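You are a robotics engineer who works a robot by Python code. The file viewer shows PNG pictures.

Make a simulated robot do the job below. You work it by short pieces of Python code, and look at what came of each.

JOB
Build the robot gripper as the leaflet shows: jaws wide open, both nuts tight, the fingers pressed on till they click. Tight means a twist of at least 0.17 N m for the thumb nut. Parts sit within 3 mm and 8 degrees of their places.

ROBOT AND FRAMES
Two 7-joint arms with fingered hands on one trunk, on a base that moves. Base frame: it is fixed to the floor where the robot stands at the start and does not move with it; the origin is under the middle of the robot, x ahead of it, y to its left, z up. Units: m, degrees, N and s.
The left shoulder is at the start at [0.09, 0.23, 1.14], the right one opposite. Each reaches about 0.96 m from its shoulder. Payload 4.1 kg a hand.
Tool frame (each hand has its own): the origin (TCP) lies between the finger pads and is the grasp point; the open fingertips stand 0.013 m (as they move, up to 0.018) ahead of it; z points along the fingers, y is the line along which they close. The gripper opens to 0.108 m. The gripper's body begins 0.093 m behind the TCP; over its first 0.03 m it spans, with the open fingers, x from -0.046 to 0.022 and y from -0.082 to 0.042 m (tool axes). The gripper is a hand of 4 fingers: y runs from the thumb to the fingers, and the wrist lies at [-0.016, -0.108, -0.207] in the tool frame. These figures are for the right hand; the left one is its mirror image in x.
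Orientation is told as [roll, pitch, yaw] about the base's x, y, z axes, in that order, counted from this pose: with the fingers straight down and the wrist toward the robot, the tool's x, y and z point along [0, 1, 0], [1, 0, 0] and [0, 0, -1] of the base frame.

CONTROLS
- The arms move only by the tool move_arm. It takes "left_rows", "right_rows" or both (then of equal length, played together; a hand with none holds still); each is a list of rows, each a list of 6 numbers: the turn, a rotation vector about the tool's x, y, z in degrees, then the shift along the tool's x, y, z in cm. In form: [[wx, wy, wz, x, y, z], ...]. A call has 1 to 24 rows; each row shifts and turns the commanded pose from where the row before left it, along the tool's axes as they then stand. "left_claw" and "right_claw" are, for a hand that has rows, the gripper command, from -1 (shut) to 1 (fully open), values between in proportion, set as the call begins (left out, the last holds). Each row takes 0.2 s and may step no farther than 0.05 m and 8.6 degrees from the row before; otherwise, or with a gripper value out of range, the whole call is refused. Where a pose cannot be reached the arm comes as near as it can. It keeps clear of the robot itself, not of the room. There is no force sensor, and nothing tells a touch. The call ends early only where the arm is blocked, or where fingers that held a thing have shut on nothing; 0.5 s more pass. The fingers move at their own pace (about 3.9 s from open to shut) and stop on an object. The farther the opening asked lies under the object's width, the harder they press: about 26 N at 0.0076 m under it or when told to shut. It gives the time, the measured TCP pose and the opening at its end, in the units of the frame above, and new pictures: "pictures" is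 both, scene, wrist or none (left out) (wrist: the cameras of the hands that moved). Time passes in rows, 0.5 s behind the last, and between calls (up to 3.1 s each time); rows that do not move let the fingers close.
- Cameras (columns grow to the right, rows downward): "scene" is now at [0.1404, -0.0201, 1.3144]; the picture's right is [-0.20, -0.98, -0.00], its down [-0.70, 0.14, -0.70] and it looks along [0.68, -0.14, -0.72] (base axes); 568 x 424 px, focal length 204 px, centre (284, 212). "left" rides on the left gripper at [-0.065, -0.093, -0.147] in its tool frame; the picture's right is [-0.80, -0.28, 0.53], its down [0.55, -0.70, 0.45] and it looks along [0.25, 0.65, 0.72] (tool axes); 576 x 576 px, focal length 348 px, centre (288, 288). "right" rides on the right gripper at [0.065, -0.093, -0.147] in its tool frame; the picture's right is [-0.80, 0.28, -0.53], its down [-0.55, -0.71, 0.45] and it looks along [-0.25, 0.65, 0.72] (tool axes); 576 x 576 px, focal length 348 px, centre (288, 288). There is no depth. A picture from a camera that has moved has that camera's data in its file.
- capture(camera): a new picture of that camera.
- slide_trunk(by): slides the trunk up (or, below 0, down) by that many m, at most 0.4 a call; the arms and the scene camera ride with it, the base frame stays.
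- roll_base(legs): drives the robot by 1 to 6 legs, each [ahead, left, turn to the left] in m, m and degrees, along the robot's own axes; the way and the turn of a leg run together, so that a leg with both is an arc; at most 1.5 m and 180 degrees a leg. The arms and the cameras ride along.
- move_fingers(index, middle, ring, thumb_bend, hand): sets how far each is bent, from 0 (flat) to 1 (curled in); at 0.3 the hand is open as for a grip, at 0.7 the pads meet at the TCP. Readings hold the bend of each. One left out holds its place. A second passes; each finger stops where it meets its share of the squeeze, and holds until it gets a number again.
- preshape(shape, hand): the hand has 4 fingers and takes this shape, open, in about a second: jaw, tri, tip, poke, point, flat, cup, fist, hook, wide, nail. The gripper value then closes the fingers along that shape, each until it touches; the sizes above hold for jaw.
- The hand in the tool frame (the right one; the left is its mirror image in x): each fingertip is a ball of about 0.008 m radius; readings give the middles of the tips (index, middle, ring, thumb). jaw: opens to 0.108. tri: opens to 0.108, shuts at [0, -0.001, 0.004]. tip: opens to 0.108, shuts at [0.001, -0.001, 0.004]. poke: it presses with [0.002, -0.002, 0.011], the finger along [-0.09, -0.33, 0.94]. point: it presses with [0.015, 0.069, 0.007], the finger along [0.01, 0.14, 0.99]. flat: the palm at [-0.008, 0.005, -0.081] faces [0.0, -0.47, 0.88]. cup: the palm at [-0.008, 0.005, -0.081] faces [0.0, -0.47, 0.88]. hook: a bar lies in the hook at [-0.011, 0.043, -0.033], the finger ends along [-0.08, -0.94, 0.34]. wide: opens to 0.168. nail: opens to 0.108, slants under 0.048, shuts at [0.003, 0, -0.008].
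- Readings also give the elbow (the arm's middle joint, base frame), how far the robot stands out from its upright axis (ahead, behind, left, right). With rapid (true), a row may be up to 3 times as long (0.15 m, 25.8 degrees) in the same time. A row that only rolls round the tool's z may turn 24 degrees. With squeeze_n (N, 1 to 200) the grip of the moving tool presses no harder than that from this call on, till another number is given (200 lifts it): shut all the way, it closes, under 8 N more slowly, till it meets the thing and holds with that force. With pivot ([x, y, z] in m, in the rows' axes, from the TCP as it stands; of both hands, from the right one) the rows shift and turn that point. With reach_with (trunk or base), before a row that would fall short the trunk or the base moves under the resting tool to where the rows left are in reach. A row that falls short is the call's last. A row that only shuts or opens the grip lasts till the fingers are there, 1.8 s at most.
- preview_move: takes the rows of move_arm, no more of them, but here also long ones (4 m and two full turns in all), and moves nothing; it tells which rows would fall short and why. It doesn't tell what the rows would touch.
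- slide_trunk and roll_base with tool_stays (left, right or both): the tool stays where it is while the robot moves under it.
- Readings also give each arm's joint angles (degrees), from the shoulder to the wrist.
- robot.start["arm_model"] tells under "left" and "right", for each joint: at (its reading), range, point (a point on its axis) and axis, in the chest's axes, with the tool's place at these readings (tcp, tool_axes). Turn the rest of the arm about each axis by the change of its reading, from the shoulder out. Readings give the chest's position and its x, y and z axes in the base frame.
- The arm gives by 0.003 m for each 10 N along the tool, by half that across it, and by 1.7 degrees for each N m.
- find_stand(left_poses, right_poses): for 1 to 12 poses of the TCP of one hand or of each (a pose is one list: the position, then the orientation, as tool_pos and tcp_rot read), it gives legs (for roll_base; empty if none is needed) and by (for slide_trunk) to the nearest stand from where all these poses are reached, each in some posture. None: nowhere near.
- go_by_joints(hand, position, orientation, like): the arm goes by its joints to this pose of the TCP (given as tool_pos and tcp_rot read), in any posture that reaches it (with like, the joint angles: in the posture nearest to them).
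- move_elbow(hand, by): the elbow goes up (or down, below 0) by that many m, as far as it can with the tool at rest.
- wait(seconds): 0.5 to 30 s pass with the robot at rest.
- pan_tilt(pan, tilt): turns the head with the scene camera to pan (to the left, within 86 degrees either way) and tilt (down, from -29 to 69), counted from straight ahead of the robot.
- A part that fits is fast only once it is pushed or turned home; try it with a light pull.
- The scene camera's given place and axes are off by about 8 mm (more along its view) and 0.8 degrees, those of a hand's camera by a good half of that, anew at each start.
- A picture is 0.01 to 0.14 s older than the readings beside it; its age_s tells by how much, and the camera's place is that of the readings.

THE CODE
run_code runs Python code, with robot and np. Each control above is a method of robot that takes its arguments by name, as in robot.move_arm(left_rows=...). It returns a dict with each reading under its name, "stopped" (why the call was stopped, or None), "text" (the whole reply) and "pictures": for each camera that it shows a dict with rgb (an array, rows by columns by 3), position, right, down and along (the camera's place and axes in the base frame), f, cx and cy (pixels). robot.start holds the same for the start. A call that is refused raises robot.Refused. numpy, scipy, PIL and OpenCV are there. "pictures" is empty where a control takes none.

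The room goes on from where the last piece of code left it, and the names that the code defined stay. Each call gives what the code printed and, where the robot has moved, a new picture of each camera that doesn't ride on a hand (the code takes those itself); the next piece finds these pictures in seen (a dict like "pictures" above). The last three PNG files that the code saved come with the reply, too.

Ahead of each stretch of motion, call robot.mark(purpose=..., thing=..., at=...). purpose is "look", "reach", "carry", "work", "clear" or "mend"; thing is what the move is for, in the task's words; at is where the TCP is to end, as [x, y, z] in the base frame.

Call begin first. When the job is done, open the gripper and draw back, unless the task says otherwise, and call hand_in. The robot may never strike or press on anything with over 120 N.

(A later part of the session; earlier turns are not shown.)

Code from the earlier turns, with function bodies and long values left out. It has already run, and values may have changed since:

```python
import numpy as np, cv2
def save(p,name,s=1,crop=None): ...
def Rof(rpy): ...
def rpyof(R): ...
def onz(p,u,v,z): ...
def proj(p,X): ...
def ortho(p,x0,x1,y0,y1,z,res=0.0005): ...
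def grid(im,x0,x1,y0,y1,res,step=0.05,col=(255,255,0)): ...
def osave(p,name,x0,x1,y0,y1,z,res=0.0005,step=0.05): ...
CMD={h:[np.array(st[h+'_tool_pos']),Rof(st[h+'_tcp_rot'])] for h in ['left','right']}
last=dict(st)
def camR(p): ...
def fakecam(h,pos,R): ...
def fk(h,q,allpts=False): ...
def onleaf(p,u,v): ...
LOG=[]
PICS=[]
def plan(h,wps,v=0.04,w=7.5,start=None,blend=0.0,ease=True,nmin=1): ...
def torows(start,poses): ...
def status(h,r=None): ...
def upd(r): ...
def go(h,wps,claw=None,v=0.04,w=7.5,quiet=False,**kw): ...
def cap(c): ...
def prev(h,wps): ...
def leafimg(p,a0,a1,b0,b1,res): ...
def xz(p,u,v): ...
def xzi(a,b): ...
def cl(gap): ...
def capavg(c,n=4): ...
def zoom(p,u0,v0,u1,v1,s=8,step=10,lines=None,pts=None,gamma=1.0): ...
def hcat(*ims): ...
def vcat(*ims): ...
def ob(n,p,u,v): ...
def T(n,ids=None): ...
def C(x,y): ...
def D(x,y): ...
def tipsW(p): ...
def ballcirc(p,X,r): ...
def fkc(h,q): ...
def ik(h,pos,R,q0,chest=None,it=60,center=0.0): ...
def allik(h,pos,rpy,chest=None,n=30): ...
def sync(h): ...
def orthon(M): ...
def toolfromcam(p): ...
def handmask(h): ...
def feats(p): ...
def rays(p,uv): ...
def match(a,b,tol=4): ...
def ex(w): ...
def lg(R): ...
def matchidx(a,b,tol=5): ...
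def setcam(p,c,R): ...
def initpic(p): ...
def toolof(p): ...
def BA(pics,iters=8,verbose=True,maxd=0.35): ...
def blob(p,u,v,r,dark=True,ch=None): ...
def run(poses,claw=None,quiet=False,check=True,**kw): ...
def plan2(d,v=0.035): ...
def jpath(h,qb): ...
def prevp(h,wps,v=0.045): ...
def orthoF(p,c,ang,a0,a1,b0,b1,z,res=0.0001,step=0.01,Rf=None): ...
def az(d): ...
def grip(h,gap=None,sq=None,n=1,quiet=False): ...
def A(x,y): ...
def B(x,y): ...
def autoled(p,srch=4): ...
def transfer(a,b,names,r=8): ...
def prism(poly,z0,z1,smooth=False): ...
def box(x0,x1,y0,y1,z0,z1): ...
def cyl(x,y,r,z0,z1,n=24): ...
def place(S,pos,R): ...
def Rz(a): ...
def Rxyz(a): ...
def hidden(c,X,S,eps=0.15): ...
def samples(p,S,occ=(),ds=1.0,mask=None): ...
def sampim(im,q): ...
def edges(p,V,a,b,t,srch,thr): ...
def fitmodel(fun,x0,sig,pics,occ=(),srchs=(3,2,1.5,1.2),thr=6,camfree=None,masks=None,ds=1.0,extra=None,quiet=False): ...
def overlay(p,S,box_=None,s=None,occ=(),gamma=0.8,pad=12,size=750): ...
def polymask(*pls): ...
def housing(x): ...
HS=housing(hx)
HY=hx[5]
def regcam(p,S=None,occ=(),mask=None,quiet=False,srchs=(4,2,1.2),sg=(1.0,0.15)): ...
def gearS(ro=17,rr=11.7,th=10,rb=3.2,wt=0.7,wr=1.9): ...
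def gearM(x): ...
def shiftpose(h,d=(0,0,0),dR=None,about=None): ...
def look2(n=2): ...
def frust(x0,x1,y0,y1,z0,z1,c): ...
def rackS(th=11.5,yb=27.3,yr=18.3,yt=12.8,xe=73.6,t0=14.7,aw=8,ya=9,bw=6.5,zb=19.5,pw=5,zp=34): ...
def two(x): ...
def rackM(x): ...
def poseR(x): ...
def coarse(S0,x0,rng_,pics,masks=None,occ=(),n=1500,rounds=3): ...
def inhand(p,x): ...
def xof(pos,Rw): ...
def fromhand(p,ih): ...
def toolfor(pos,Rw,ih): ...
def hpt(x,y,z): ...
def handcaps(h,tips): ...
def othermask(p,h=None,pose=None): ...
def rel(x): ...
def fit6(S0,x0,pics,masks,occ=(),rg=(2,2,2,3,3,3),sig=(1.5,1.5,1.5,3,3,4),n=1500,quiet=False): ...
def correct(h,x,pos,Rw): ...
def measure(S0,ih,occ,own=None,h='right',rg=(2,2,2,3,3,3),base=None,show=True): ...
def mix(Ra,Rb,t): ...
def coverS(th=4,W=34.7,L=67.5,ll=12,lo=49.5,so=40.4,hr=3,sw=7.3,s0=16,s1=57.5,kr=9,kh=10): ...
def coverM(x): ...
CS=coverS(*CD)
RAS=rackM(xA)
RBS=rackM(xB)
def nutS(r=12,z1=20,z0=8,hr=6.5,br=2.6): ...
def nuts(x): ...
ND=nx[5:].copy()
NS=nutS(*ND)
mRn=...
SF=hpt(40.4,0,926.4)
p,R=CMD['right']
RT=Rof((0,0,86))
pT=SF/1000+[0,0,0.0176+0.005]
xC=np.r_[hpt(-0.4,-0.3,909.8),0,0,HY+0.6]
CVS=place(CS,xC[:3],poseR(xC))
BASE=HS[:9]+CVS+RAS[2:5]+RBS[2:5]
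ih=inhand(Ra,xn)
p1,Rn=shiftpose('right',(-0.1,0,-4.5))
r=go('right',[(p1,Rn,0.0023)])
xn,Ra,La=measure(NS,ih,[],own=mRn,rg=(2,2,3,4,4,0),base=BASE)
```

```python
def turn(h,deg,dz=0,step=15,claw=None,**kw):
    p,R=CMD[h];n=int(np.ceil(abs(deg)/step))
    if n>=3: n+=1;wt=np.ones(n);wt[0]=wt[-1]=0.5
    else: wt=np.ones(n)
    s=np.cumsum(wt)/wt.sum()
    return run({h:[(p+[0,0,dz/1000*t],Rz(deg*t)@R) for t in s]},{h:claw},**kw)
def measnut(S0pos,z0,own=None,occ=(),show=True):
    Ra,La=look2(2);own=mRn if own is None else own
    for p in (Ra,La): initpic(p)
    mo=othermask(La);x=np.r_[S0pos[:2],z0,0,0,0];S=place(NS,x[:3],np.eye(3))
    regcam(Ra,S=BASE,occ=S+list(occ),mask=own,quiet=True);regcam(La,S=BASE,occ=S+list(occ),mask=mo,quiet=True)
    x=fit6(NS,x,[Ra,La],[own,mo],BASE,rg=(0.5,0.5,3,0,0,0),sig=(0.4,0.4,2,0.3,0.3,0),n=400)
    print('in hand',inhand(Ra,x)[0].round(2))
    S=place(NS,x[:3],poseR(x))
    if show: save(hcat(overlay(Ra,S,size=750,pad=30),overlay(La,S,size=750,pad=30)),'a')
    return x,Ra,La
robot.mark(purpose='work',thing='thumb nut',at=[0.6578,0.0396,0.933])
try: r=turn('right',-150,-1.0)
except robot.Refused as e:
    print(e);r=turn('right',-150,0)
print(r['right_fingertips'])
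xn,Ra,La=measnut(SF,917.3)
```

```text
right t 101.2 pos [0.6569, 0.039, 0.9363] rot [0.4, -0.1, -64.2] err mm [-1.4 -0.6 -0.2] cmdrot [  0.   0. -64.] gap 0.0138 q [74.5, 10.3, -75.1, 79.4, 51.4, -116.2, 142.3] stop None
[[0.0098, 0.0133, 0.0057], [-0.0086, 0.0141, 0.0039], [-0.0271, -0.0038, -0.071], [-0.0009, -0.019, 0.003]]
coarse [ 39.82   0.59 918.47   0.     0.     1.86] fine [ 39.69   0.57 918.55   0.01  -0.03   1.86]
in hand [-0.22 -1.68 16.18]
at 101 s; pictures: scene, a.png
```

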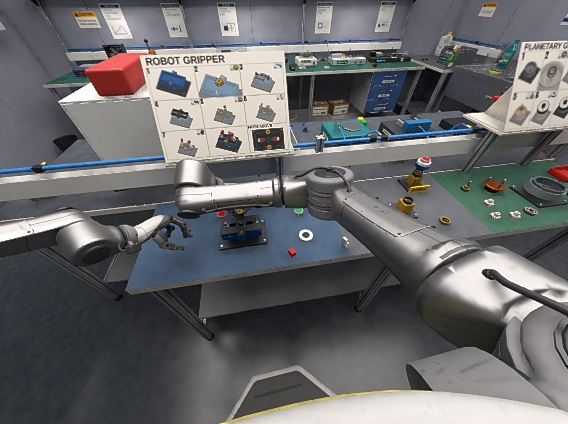

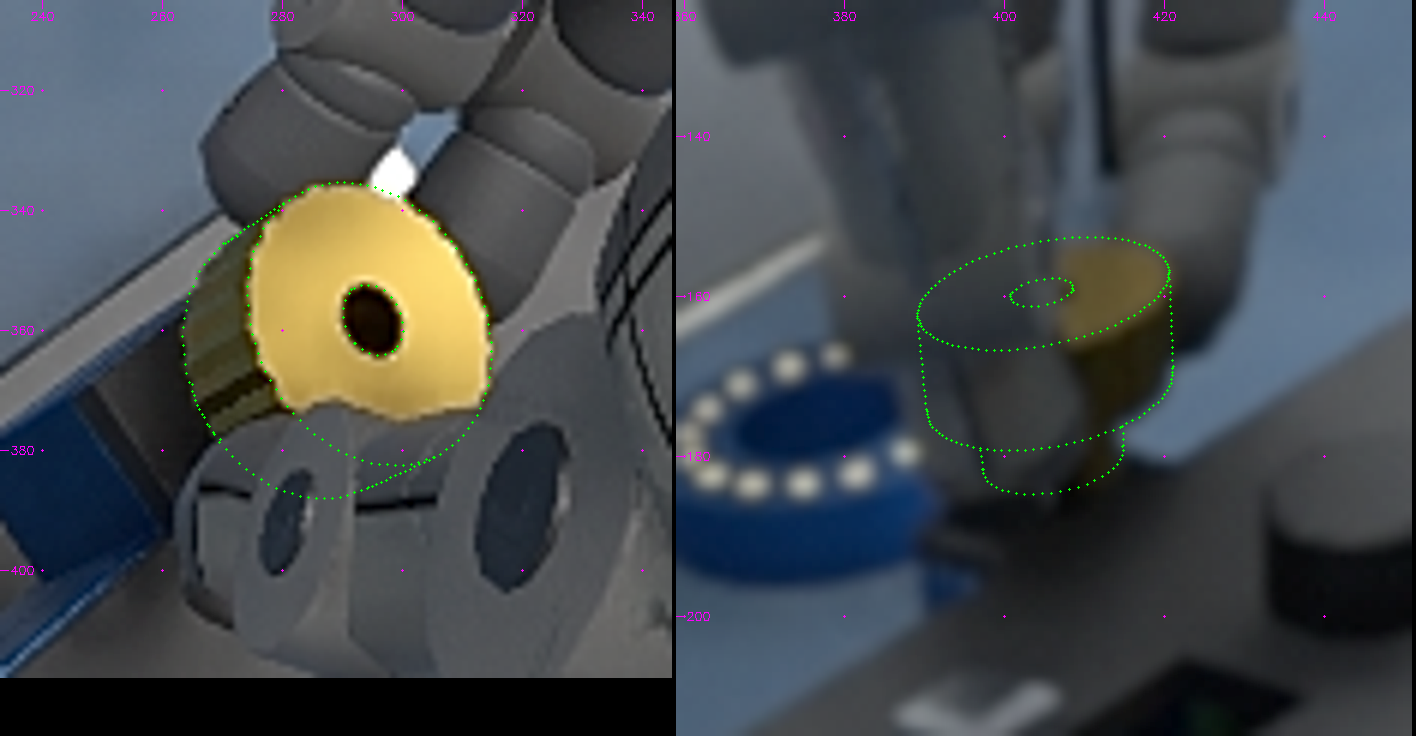

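```python
LAprev=PICS[-3];RAprev=PICS[-4];print(LAprev['cam'],LAprev['id'])
r=grip('right',0.024)
r=turn('right',150,0,step=23.9)
xn,Ra,La=measnut(SF,918)
save(hcat(zoom(LAprev,375,135,450,210,9,gamma=0.7),zoom(La,375,135,450,210,9,gamma=0.7)),'b')
```

```text
left 67
right t 102.6 pos [0.6591, 0.0379, 0.9368] rot [0.1, 0.0, -63.9] err mm [ 0.8 -1.7  0.3] cmdrot [  0.   0. -64.] gap 0.0226 q [74.7, 10.2, -75.1, 79.1, 51.7, -116.1, 141.8] stop None
[[0.0099, 0.0196, 0.0051], [-0.0091, 0.0202, 0.0042], [-0.0275, -0.0081, -0.0623], [-0.0013, -0.0215, 0.0043]] [0.6, 0.61, 0.97, 0.62]
right t 104.8 pos [0.6579, 0.0381, 0.9364] rot [0.1, 0.3, 86.0] err mm [-0.4 -1.5 -0.1] cmdrot [ 0.  0. 86.] gap 0.025 q [84.9, 35.2, -89.6, 88.3, 107.2, -37.9, -26.5] stop None
coarse [ 39.96  -0.19 917.98   0.     0.     1.86] fine [ 39.93  -0.06 917.93  -0.02  -0.03   1.86]
in hand [ 1.33  1.61 17.36]
at 105 s; pictures: scene, a.png, b.png
```

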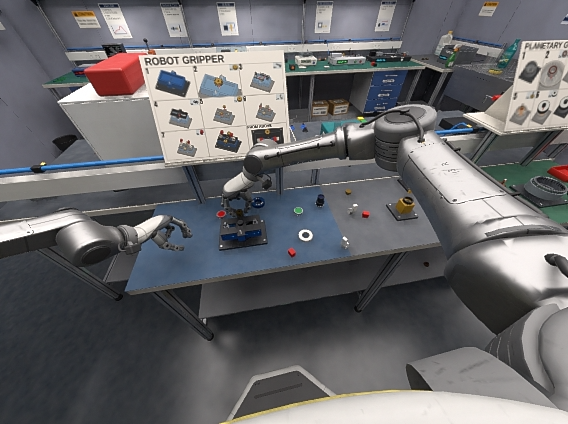

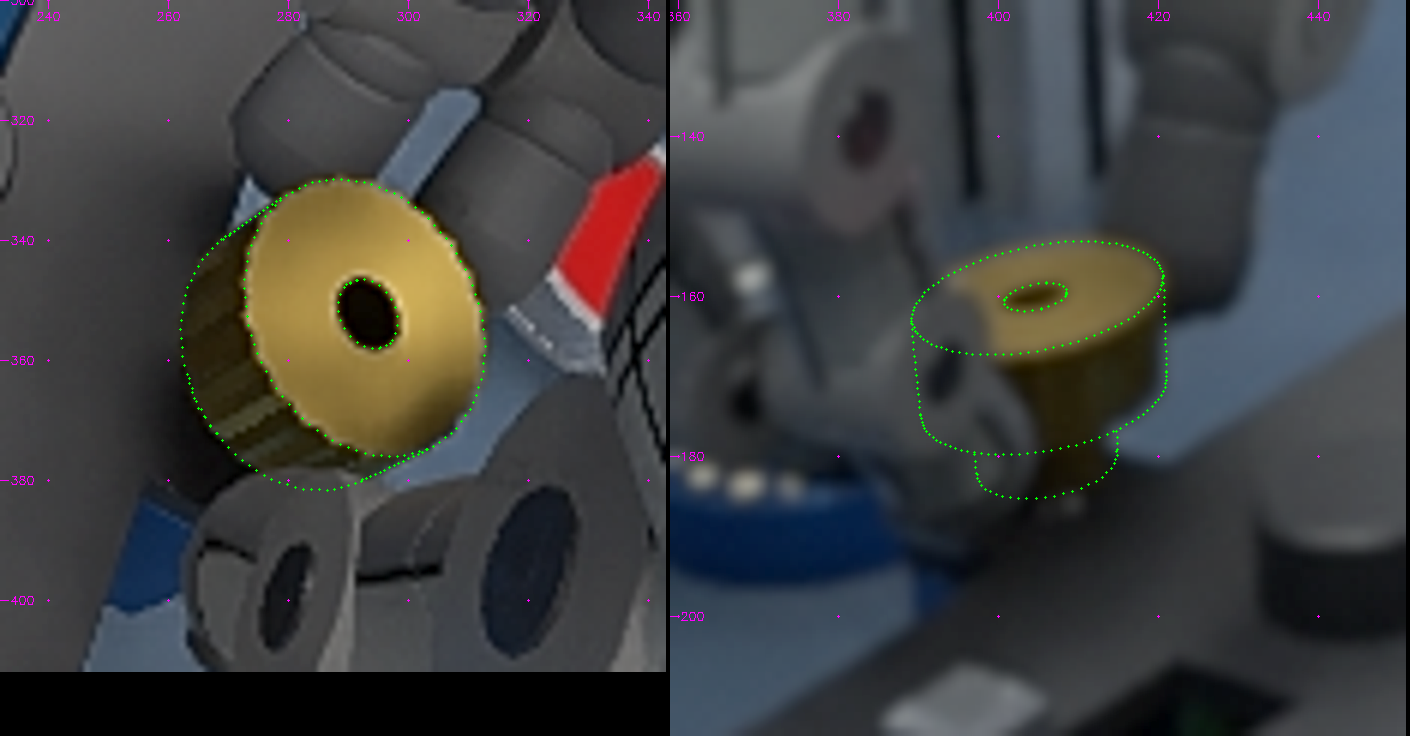

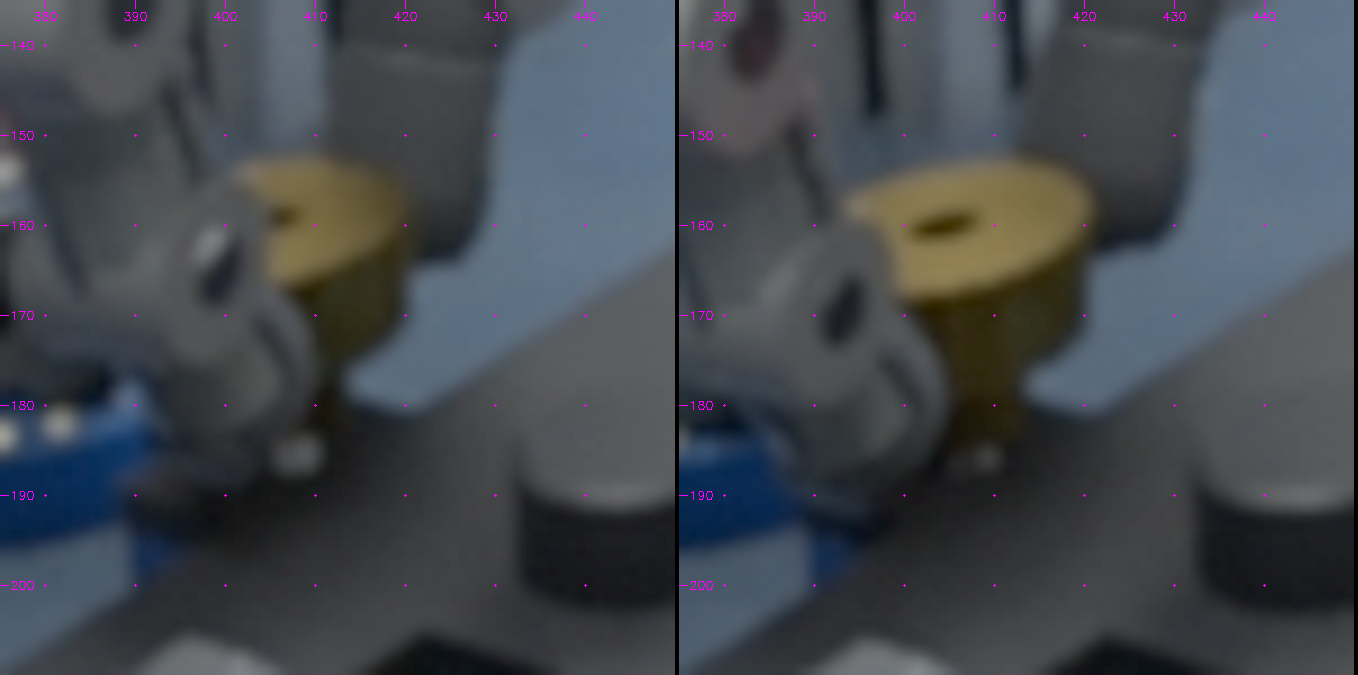

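```python
def nutz(La,S,z0):
    x=fitmodel(lambda x:place(NS,x[:3],np.eye(3)),[S[0],S[1],z0],[0.15,0.15,2],[La],occ=BASE,masks=[othermask(La)],srchs=(2,1.5,1),quiet=True);return x
print(nutz(La,SF,918));L_1=La;R_1=Ra
r=grip('right',sq=10)
Rg1=capavg('right',2)
r=turn('right',-135,-0.3,step=17)
Rg2=capavg('right',2)
r=grip('right',0.024)
r=turn('right',135,0,step=23.9)
xn,Ra,La=measnut(SF,917.5);print(nutz(La,SF,xn[2]),last['right_elbow'])
save(hcat(zoom(L_1,375,135,450,210,9,gamma=0.7),zoom(La,375,135,450,210,9,gamma=0.7)),'b')
save(hcat(*[zoom(p,250,320,325,395,6,gamma=0.6) for p in (R_1,Rg1,Rg2,Ra)]),'c')
```

```text
[657.75    39.5721 917.842 ]
right t 106.1 pos [0.6585, 0.0388, 0.9379] rot [0.1, 0.3, 86.1] err mm [ 0.2 -0.8  1.4] cmdrot [ 0.  0. 86.] gap 0.0174 q [84.8, 35.2, -89.4, 88.1, 107.3, -38.1, -26.6] stop None
[[0.0092, 0.0157, 0.0043], [-0.0091, 0.0146, 0.0044], [-0.027, -0.0071, -0.0652], [-0.0005, -0.0174, 0.0031]] [0.63, 0.65, 0.98, 0.63]
right t 108.5 pos [0.6574, 0.0391, 0.9366] rot [0.2, 0.0, -49.1] err mm [-0.9 -0.5  0.4] cmdrot [  0.   0. -49.] gap 0.0177 q [80.1, 16.3, -85.0, 88.1, 55.1, -104.8, 136.6] stop None
right t 109.8 pos [0.6586, 0.0392, 0.9384] rot [-0.1, 0.1, -48.8] err mm [ 0.3 -0.4  2.2] cmdrot [  0.   0. -49.] gap 0.0245 q [80.2, 16.2, -85.0, 87.9, 55.3, -104.9, 136.4] stop None
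[[0.0087, 0.0194, 0.0043], [-0.0101, 0.0187, 0.0042], [-0.0273, -0.0057, -0.0671], [-0.0013, -0.0216, 0.0026]] [0.62, 0.62, 1.0, 0.6]
right t 111.9 pos [0.6578, 0.0387, 0.9377] rot [0.0, -0.1, 86.0] err mm [-0.5 -0.9  1.5] cmdrot [ 0.  0. 86.] gap 0.0243 q [87.0, 35.1, -92.6, 88.1, 110.5, -35.4, -27.9] stop None
coarse [ 40.09  -0.01 917.53   0.     0.     1.86] fine [ 40.11   0.   917.48  -0.    -0.03   1.86]
in hand [ 1.61  0.68 19.49]
[657.7759  39.5963 917.4181] [0.4635, -0.3224, 1.2776]
at 112 s; pictures: scene, a.png, b.png, c.png
```

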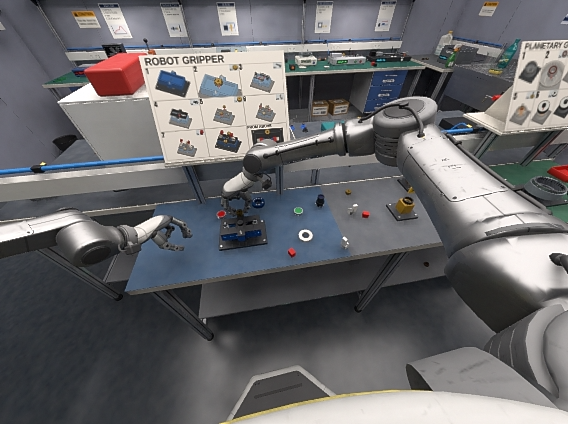

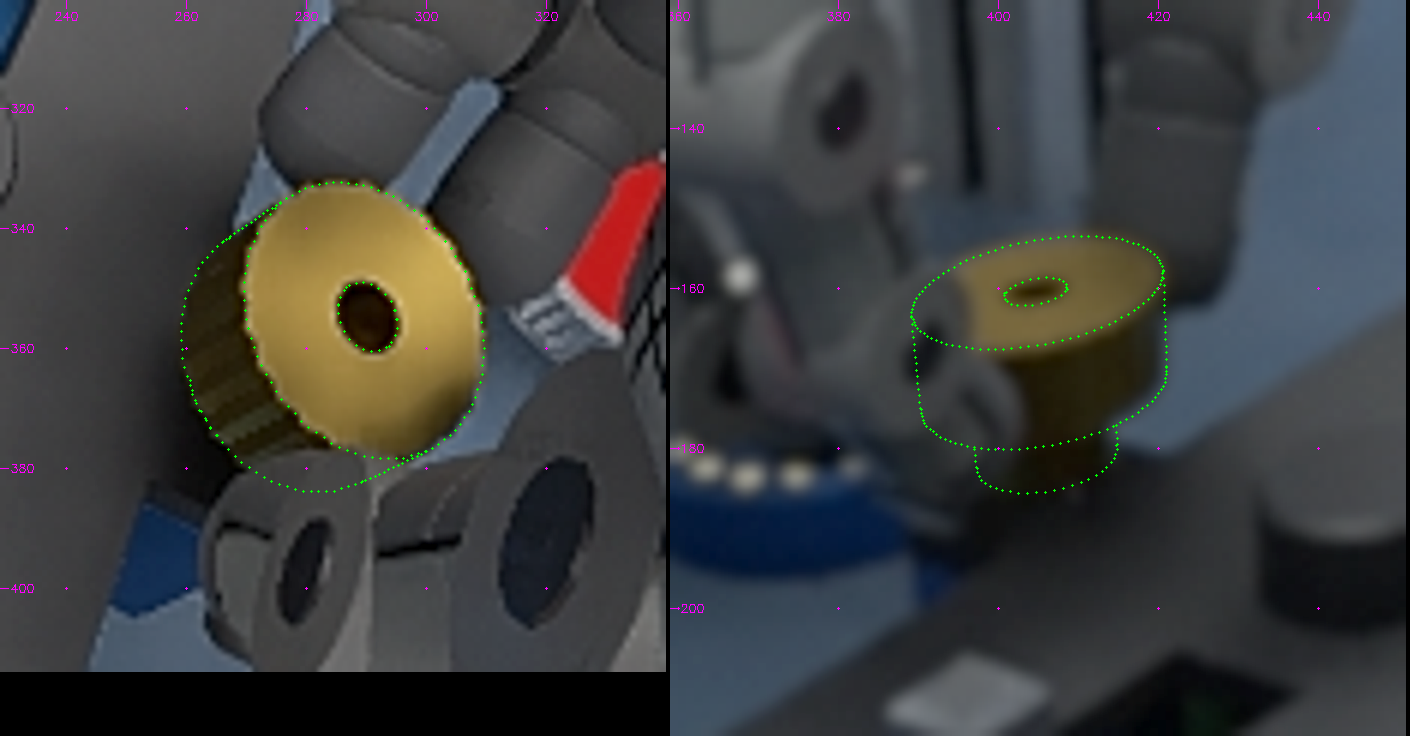

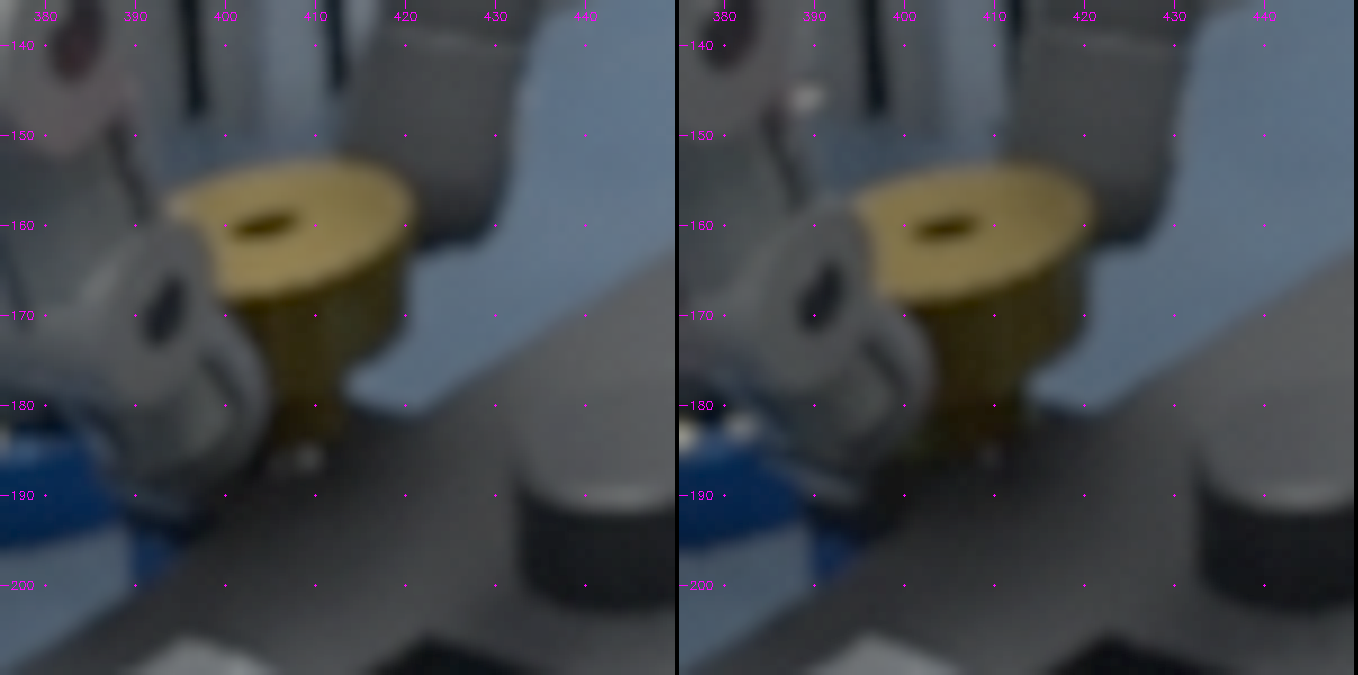

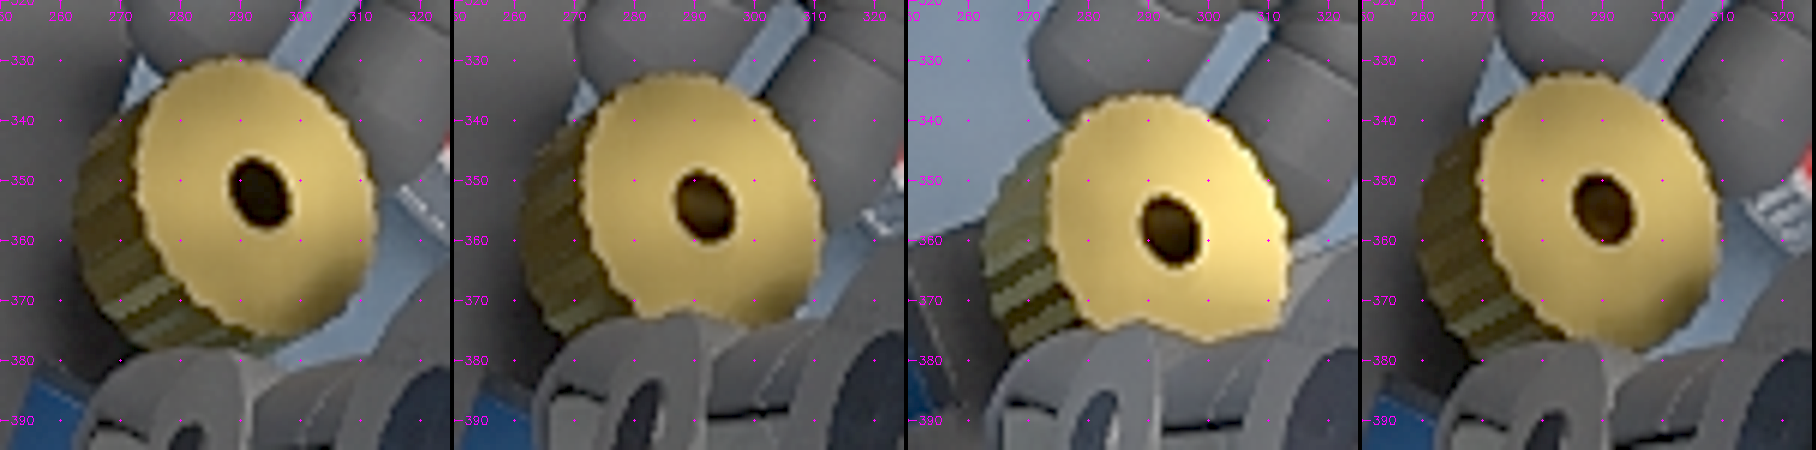

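```python
def stroke(h,deg,dz=0,step=17,gap=None,sq=None,d=(0,0)):
    p,R=CMD[h];n=int(np.ceil(abs(deg)/step))
    if n>=3: n+=1;wt=np.ones(n);wt[0]=wt[-1]=0.5
    else: wt=np.ones(n)
    s=np.cumsum(wt)/wt.sum();kw={} if sq is None else {'squeeze_n':sq}
    return run({h:[(p,R)]+[(p+np.array([d[0],d[1],dz])/1000*t,Rz(deg*t)@R) for t in s]},{h:-1 if gap is None else cl(gap)},quiet=True,**kw)
def quicknut(S,z0,occ=()):
    La=capavg('left',3);initpic(La);mo=othermask(La);regcam(La,S=BASE,occ=place(NS,np.r_[S[:2],z0],np.eye(3))+list(occ),mask=mo,quiet=True)
    return nutz(La,S,z0)[2],La
z=917.42
for k in range(4):
    y0=rpyof(CMD['right'][1])[2]
    r=stroke('right',-56-y0,-0.4,step=18,sq=10);g1=r['right_finger_gap'];q1=r['right_joint angles']
    r=stroke('right',146,(z-0.4+18.0)-CMD['right'][0][2]*1000,step=23.9,gap=0.025)
    z,La=quicknut(SF,z-0.4);print(k,r['time_s'],round(z,2),g1,r['right_finger_gap'],q1,r['right_joint angles'],r['right_tool_pos'])
save(zoom(La,375,135,450,210,9,gamma=0.6),'b')
```

```text
0 118.5 917.1 0.0178 0.0258 [81.8, 14.8, -85.9, 85.2, 59.8, -106.2, 142.8] [86.5, 34.2, -91.0, 85.7, 114.6, -38.9, -35.4] [0.6579, 0.0388, 0.9371]
1 125.8 916.67 0.0185 0.0246 [84.9, 15.1, -89.7, 85.4, 64.0, -103.0, 144.4] [85.4, 34.3, -89.5, 85.6, 113.2, -39.9, -34.7] [0.6576, 0.0383, 0.9364]
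2 132.7 916.34 0.0162 0.0232 [82.3, 14.8, -86.9, 85.3, 60.3, -105.2, 142.8] [85.9, 34.1, -90.2, 85.2, 114.3, -39.6, -35.4] [0.6592, 0.0398, 0.9363]
3 139.2 915.95 0.0183 0.0237 [83.3, 14.9, -88.1, 85.4, 61.4, -104.3, 143.5] [86.5, 34.2, -91.1, 85.6, 114.8, -38.7, -35.8] [0.6579, 0.0383, 0.9369]
at 139 s; pictures: scene, b.png
```

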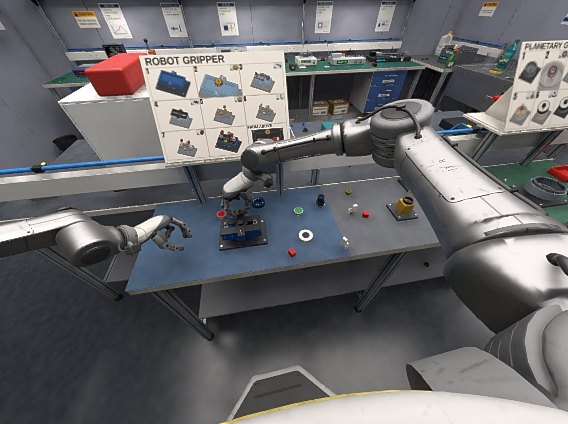

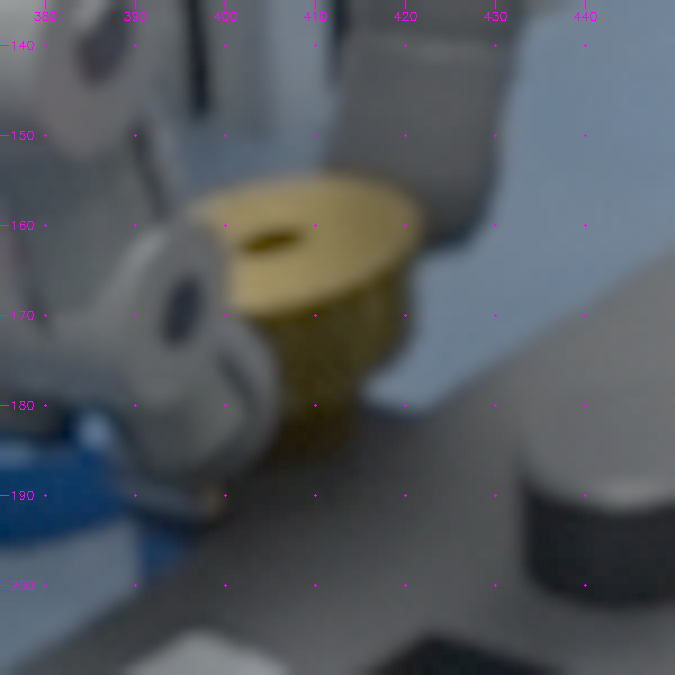

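```python
status('right');print(last['chest position'])
xn,Ra,La=measnut(SF,915.9);print(toolof(Ra)[0])
for l,c in LOG[-18:]: print(l['time_s'],np.round((np.array(l['right_tool_pos'])-c['right'][0])*1000,1),l['right_tcp_rot'],l['chest position'])
```

```text
right t 139.2 pos [0.6579, 0.0383, 0.9369] rot [-0.1, 0.0, 90.4] err mm [-0.4 -1.3  3. ] cmdrot [ 0.  0. 90.] gap 0.0237 q [86.5, 34.2, -91.1, 85.6, 114.8, -38.7, -35.8] stop None
[0.0064, 0.0015, 1.2493]
coarse [ 39.96  -0.17 915.98   0.     0.     1.86] fine [ 39.94  -0.02 916.05  -0.02  -0.02   1.86]
in hand [ 0.78  0.48 19.18]
[0.658  0.039  0.9352]
96.3 [-1.   0.1  0.7] [0.0, -0.1, 86.1] [0.0055, 0.0024, 1.2502]
97.6 [-0.3 -0.2  0. ] [0.1, -0.1, 86.1] [0.0055, 0.0025, 1.2502]
98.5 [-2.  -1.7  0.8] [0.1, -0.2, 86.1] [0.0055, 0.0023, 1.2502]
101.2 [-1.4 -0.6 -0.2] [0.4, -0.1, -64.2] [0.0049, 0.0028, 1.2493]
102.6 [ 0.8 -1.7  0.3] [0.1, 0.0, -63.9] [0.0046, 0.0012, 1.2501]
104.8 [-0.4 -1.5 -0.1] [0.1, 0.3, 86.0] [0.0066, 0.0007, 1.2483]
106.1 [ 0.2 -0.8  1.4] [0.1, 0.3, 86.1] [0.0054, 0.0023, 1.2502]
108.5 [-0.9 -0.5  0.4] [0.2, 0.0, -49.1] [0.0032, 0.0013, 1.2494]
109.8 [ 0.3 -0.4  2.2] [-0.1, 0.1, -48.8] [0.0057, 0.0018, 1.2484]
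111.9 [-0.5 -0.9  1.5] [0.0, -0.1, 86.0] [0.0054, 0.0013, 1.2497]
115.2 [-1.3 -0.2  2. ] [0.4, 0.0, -56.2] [0.0043, 0.0022, 1.2482]
118.5 [-0.4 -0.8  2.1] [0.1, 0.2, 90.2] [0.0054, 0.0023, 1.2493]
122.2 [-1.8 -1.   1.4] [0.0, 0.1, -56.2] [0.0041, 0.0023, 1.2477]
125.8 [-0.7 -1.3  1.7] [0.2, 0.0, 89.9] [0.0051, 0.0018, 1.2494]
129.3 [-0.4 -0.3  2. ] [0.4, 0.0, -55.6] [0.0052, 0.0027, 1.2508]
132.7 [0.9 0.2 2. ] [0.3, 0.2, 90.0] [0.0069, 0.0019, 1.2502]
136.1 [-2.   0.2  2.6] [0.3, -0.2, -55.6] [0.0019, 0.0022, 1.249]
139.2 [-0.4 -1.3  3. ] [-0.1, 0.0, 90.4] [0.0064, 0.0015, 1.2493]
at 139 s; pictures: a.png
```

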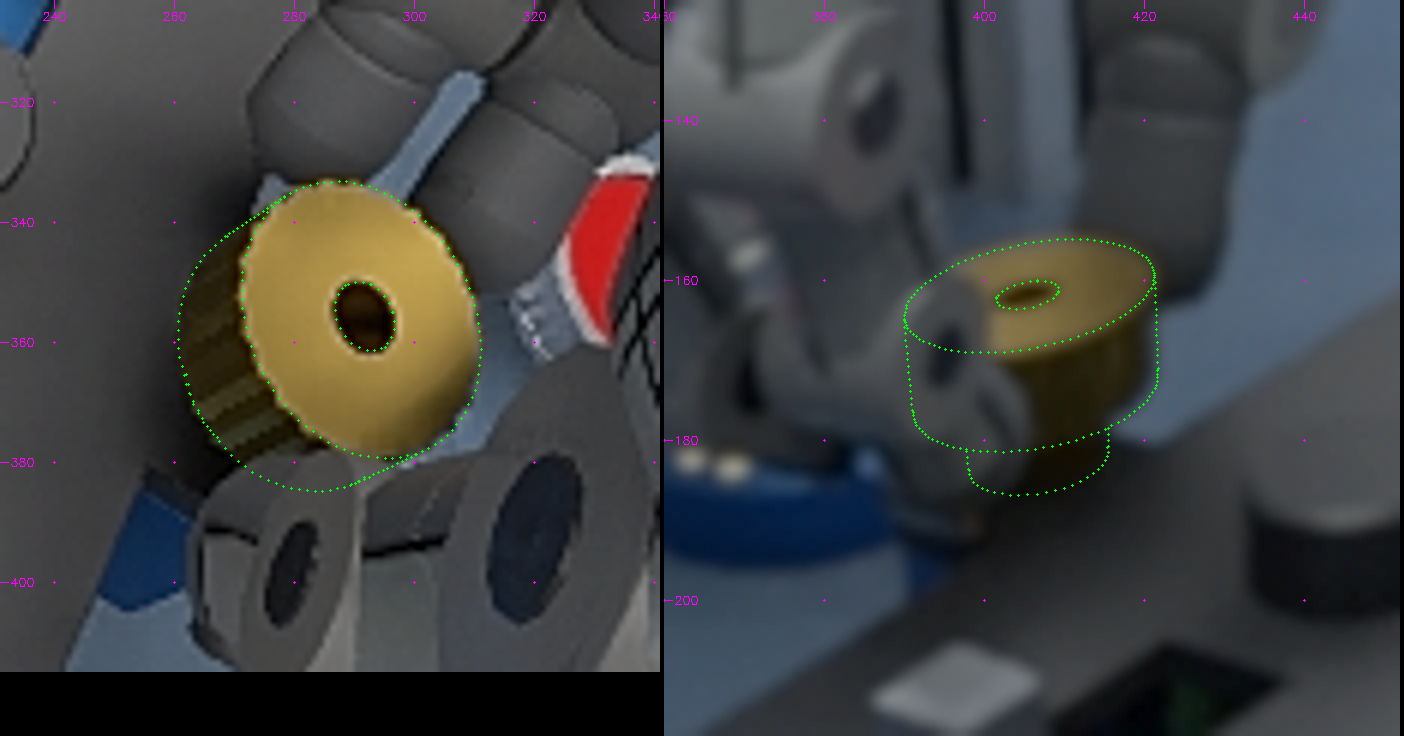

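```python
z=915.97;hz=19.5
for k in range(4):
    r=stroke('right',-146,-0.4,step=18,sq=12);g1=r['right_finger_gap'];t1=r['right_fingertips'];e1=r['right_tcp_rot']
    r=stroke('right',146,np.clip(18.0-hz,-1.5,1),step=23.9,gap=0.025)
    xn,Ra,La=measnut(SF,z-0.4,show=False);hz=inhand(Ra,xn)[0][2];zn=nutz(La,SF,xn[2])[2]
    print(k,r['time_s'],round(zn,2),g1,t1,e1,r['right_finger_gap'],r['right_tool_pos'],CMD['right'][0])
    adv=z-zn;z=zn
    if adv<0.2: break
save(zoom(La,375,135,450,210,9,gamma=0.5),'b')
```

```text
coarse [ 39.97  -0.16 915.58   0.     0.     1.86] fine [ 40.05  -0.17 915.6    0.01  -0.02   1.86]
in hand [ 0.07  0.73 17.71]
0 146.8 915.56 0.0163 [[0.0095, 0.0136, 0.0044], [-0.0099, 0.0136, 0.0032], [-0.0269, -0.0038, -0.0706], [-0.0015, -0.0172, 0.003]] [0.4, 0.0, -55.7] 0.0236 [0.6575, 0.0384, 0.935] [0.6583 0.0396 0.932 ]
coarse [ 39.78  -0.08 915.27   0.     0.     1.86] fine [ 39.82   0.01 915.33  -0.02  -0.03   1.86]
in hand [ 0.99 -0.41 19.3 ]
1 153.7 915.2 0.0139 [[0.01, 0.0139, 0.0036], [-0.0095, 0.0152, 0.0044], [-0.0269, -0.0053, -0.071], [-0.0009, -0.0181, 0.0036]] [0.2, -0.2, -55.9] 0.0259 [0.6571, 0.0402, 0.9352] [0.6583 0.0396 0.9319]
coarse [ 39.9   -0.37 914.9    0.     0.     1.86] fine [ 39.92  -0.21 914.96  -0.01  -0.03   1.86]
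in hand [ 0.98  0.54 17.83]
2 161.0 914.85 0.016 [[0.0094, 0.0146, 0.0033], [-0.0097, 0.013, 0.0042], [-0.0266, -0.0041, -0.0703], [-0.0008, -0.0183, 0.0034]] [0.1, -0.2, -55.6] 0.0256 [0.6587, 0.0381, 0.9333] [0.6583 0.0396 0.9302]
coarse [ 39.99  -0.1  914.39   0.     0.     1.86] fine [ 40.02  -0.   914.35  -0.01  -0.01   1.86]
in hand [ 0.83  0.51 18.46]
3 167.8 914.26 0.0171 [[0.0095, 0.014, 0.0044], [-0.0111, 0.0141, 0.0021], [-0.0275, -0.004, -0.0704], [-0.0019, -0.0187, 0.003]] [0.3, -0.1, -55.9] 0.0258 [0.6589, 0.039, 0.9347] [0.6583 0.0396 0.93  ]
at 168 s; pictures: scene, b.png
```

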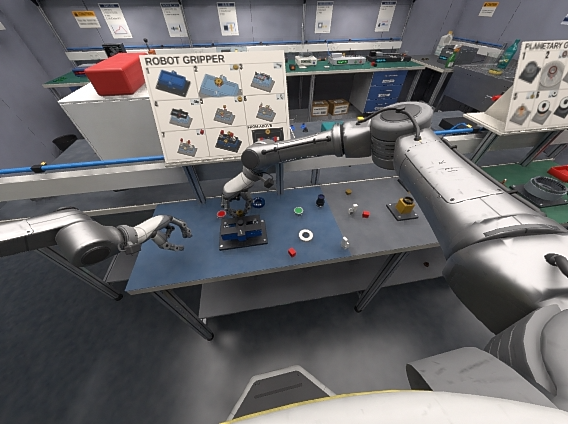

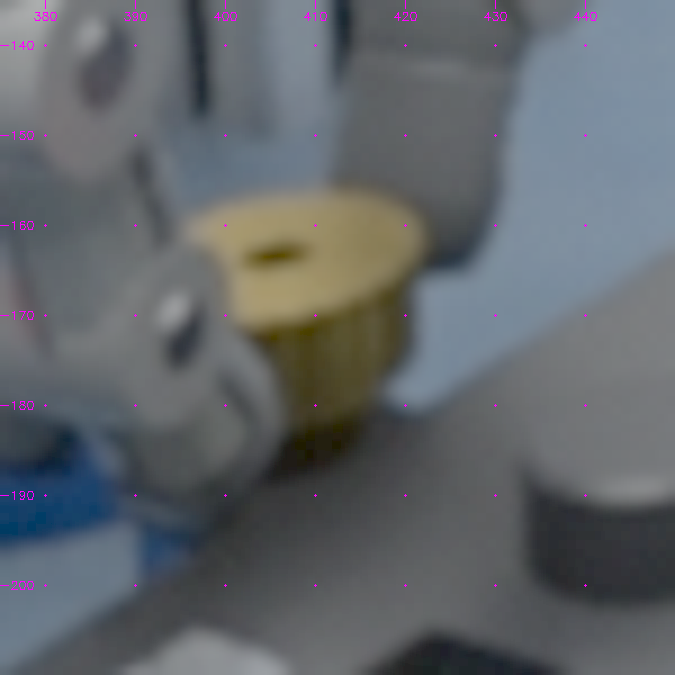

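```python
r=grip('right',sq=18);Rg1=capavg('right',2)
r=turn('right',-146,-0.4,step=15);print(r['right_fingertips'])
xn,Rg2,La=measnut(SF,z-0.4);print(rpyof(toolof(Rg2)[1]))
save(hcat(*[zoom(p,240,280,350,430,7,gamma=0.6) for p in (Rg1,Rg2)]),'c')
```

```text
right t 169.1 pos [0.6572, 0.0386, 0.9346] rot [0.4, -0.2, 90.2] err mm [-1.1 -1.   4.6] cmdrot [ 0.  0. 90.] gap 0.0187 q [85.9, 34.1, -90.5, 85.0, 115.0, -39.2, -36.4] stop None
[[0.0087, 0.0163, 0.0042], [-0.0095, 0.0155, 0.0038], [-0.0271, -0.0082, -0.0656], [0.0003, -0.0173, 0.0028]] [0.64, 0.65, 0.99, 0.63]
right t 172.2 pos [0.6574, 0.0377, 0.9331] rot [0.2, -0.3, -55.6] err mm [-0.9 -1.9  3.5] cmdrot [  0.   0. -56.] gap 0.017 q [82.5, 14.7, -87.7, 85.2, 60.6, -104.7, 143.1] stop None
[[0.0091, 0.0152, 0.0041], [-0.0087, 0.0139, 0.004], [-0.0265, -0.0038, -0.0711], [0.0005, -0.0181, 0.0033]]
coarse [ 39.84   0.38 915.38   0.     0.     1.86] fine [ 39.8    0.3  915.39   0.02  -0.02   1.86]
in hand [-0.19 -0.55 16.6 ]
[  0.424   -0.0483 -55.778 ]
at 172 s; pictures: scene, a.png, c.png
```

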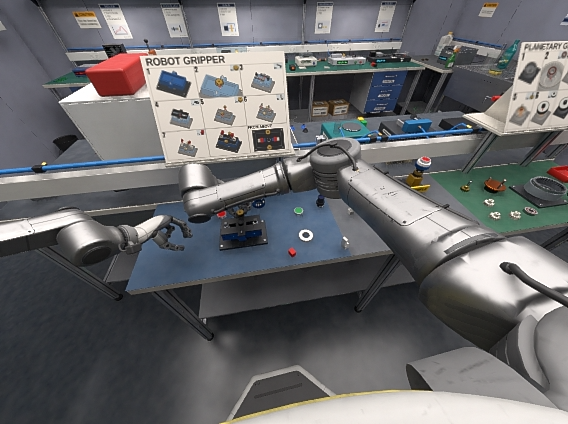

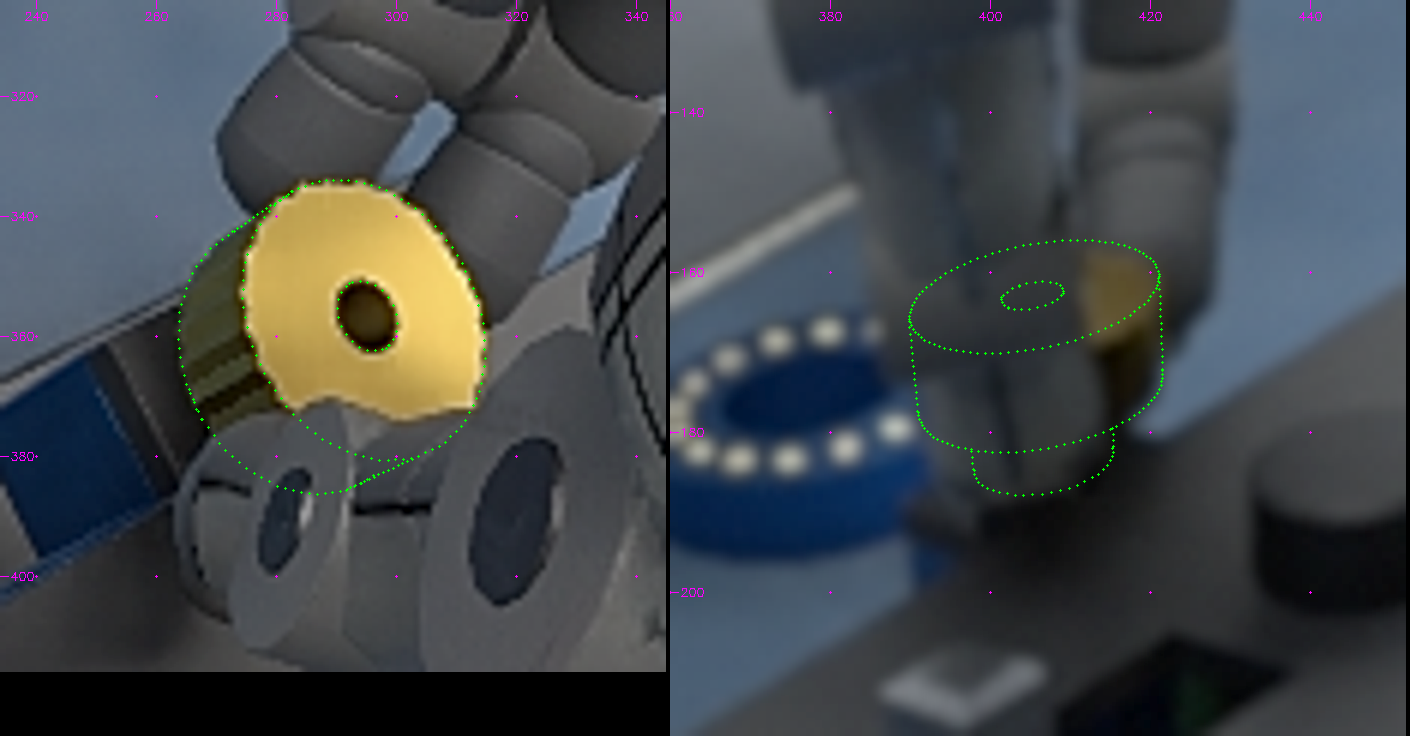

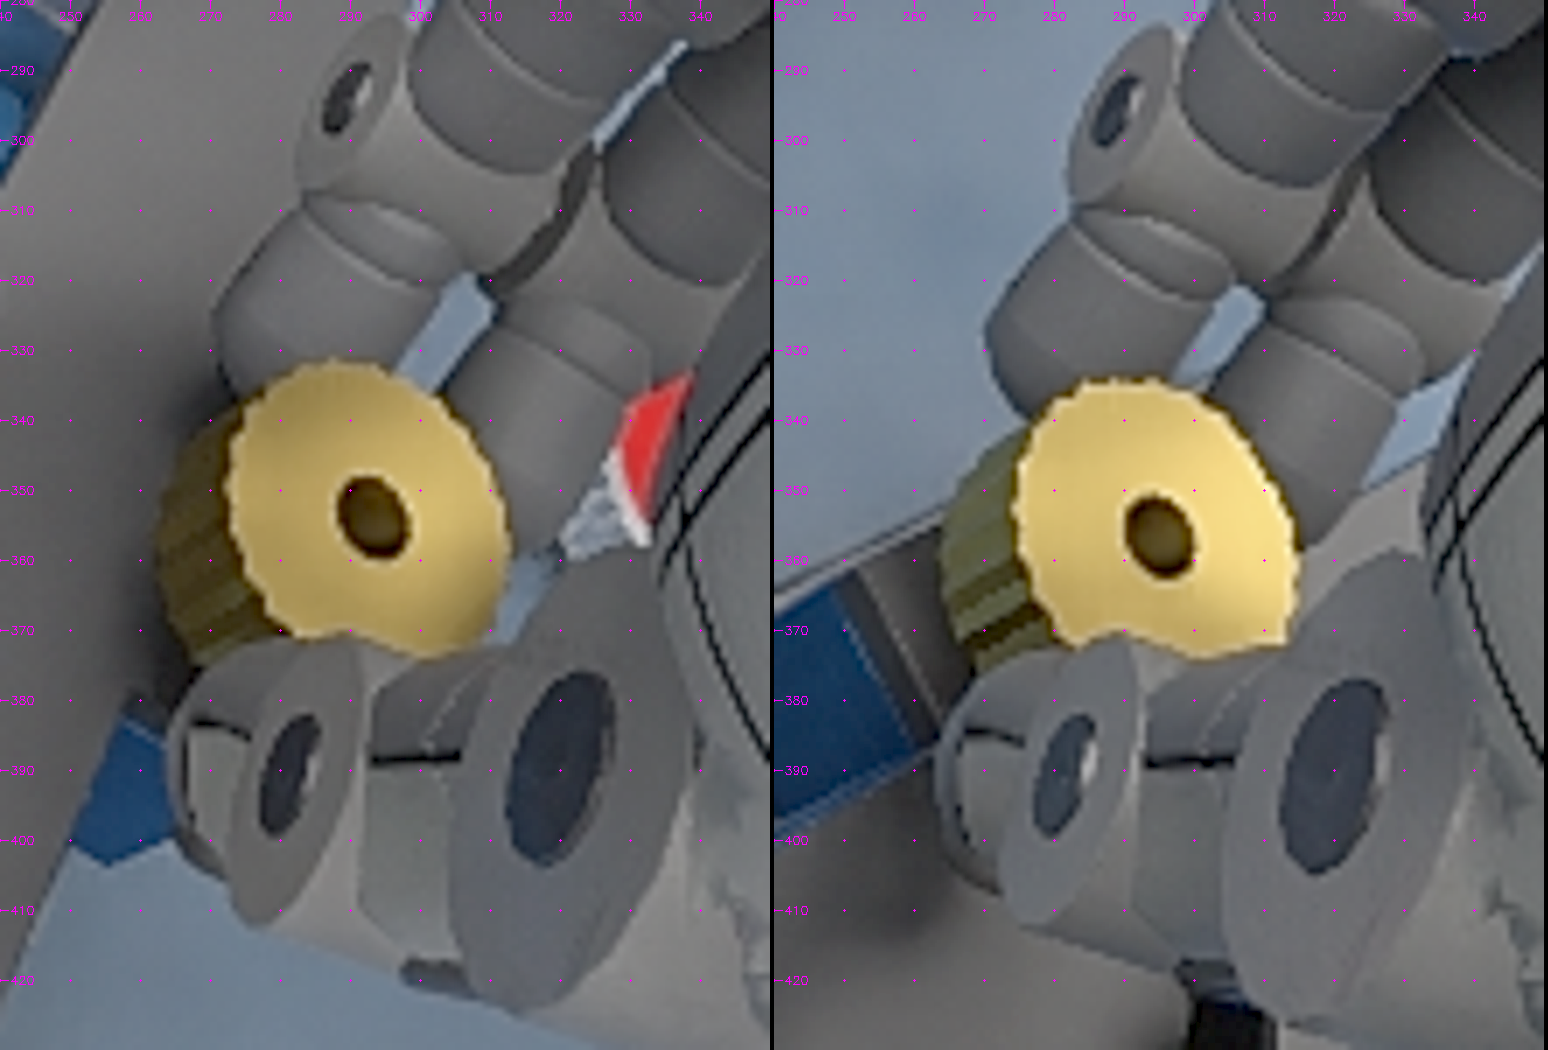

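```python
def knurl(p,S,z,Ns=None,show=False):
    initpic(p);zt=(z+ND[1])/1000
    u,v=proj(p,np.r_[S[:2]/1000,zt]);u,v=blob(p,u,v,10,True,[1,0,0]);c=onz(p,u,v,zt)
    th=np.radians(np.arange(0,360,1.0));rr=np.arange(9.5,14.5,0.1)/1000
    W=c+rr[None,:,None]*np.stack([np.cos(th),np.sin(th),0*th],-1)[:,None]
    im=sampim(p['rgb'].astype(np.float32),proj(p,W));g=im[...,0]+im[...,1]*0.5-im[...,2]*0.5
    a=g[:,:10].mean(1);b=g[:,-10:].mean(1);e=np.clip((g-b[:,None])/(a-b+1e-3)[:,None],-0.2,1.2)[:,15:42].sum(1)*0.1
    ok=(a-b>40)&((im[:,:10,0]-im[:,:10,2]).mean(1)>35)&(np.abs(e-1.3)<0.9)
    from scipy.ndimage import gaussian_filter1d as gf
    sm=gf(e*ok,8,mode='wrap')/np.maximum(gf(ok*1.0,8,mode='wrap'),1e-3);d=np.clip(e-sm,-0.35,0.35)*ok
    out={N:(d*np.exp(1j*N*th)).sum()/ok.sum() for N in (Ns or range(16,50))}
    return out
for p in (Rg1,Rg2,Ra):
    o=knurl(p,SF,914.1);b=sorted(o,key=lambda N:-abs(o[N]))[:3];print([(N,round(abs(o[N]),3),round(np.degrees(np.angle(o[N]))/N,1)) for N in b],rpyof(toolof(p)[1])[2])
```

```text
[(24, np.float64(0.077), np.float64(4.9)), (25, np.float64(0.038), np.float64(-3.6)), (23, np.float64(0.036), np.float64(-1.8))] 90.26401052423921
[(24, np.float64(0.096), np.float64(-5.3)), (25, np.float64(0.036), np.float64(-6.0)), (26, np.float64(0.029), np.float64(-1.3))] -55.77801054759843
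[(24, np.float64(0.071), np.float64(5.6)), (23, np.float64(0.048), np.float64(-2.3)), (22, np.float64(0.032), np.float64(1.1))] 90.26890939339873
at 172 s; pictures: none, as the robot has not moved
```

```python
def ph(p,S,z):
    o=knurl(p,S,z,[24])[24];return round(np.degrees(np.angle(o))/24,1),round(abs(o),3),round(rpyof(toolof(p)[1])[2],2)
def wrap15(a): return (a+7.5)%15-7.5
r=stroke('right',146,-0.3,step=23.9,gap=0.025)
xn,Ra,La=measnut(SF,z-0.4,show=False);hz=inhand(Ra,xn)[0][2];z=nutz(La,SF,xn[2])[2];print(z,ph(Ra,SF,z))
r=grip('right',sq=26);Rg1=capavg('right',2)
r=turn('right',-146,-0.2,step=15);print(r['right_fingertips'])
Rg2=capavg('right',2);a,b=ph(Rg1,SF,z),ph(Rg2,SF,z);print(a,b,'slip',wrap15((b[0]-a[0])-(b[2]-a[2])))
save(hcat(*[zoom(p,240,280,350,430,7,gamma=0.6) for p in (Rg1,Rg2)]),'c')
```

```text
coarse [ 39.85  -0.14 914.33   0.     0.     1.86] fine [ 39.9   -0.03 914.3   -0.03  -0.02   1.86]
in hand [ 0.79 -0.13 17.61]
914.116811246718 (np.float64(-4.8), np.float64(0.108), np.float64(90.25))
right t 177.0 pos [0.6568, 0.038, 0.9329] rot [0.0, 0.2, 90.1] err mm [-1.5 -1.6  3.6] cmdrot [ 0.  0. 90.] gap 0.0167 q [86.4, 34.1, -91.4, 85.4, 114.6, -38.5, -35.7] stop None
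[[0.01, 0.0161, 0.0043], [-0.0099, 0.0141, 0.0035], [-0.027, -0.007, -0.0671], [0.0004, -0.0171, 0.0029]] [0.64, 0.66, 0.99, 0.64]
right t 180.1 pos [0.6498, 0.0369, 0.9326] rot [-0.4, 0.2, -55.0] err mm [-8.5 -2.7  3.5] cmdrot [  0.   0. -56.] gap 0.0138 q [81.9, 15.0, -86.9, 85.7, 60.4, -105.3, 142.3] stop None
[[0.0105, 0.0181, 0.0042], [-0.0103, 0.0041, -0.0013], [-0.0274, -0.0046, -0.0714], [-0.0002, -0.0154, 0.0037]]
(np.float64(-4.3), np.float64(0.08), np.float64(90.14)) (np.float64(1.6), np.float64(0.075), np.float64(-55.01)) slip 1.0500000000000114
at 180 s; pictures: scene, c.png
```

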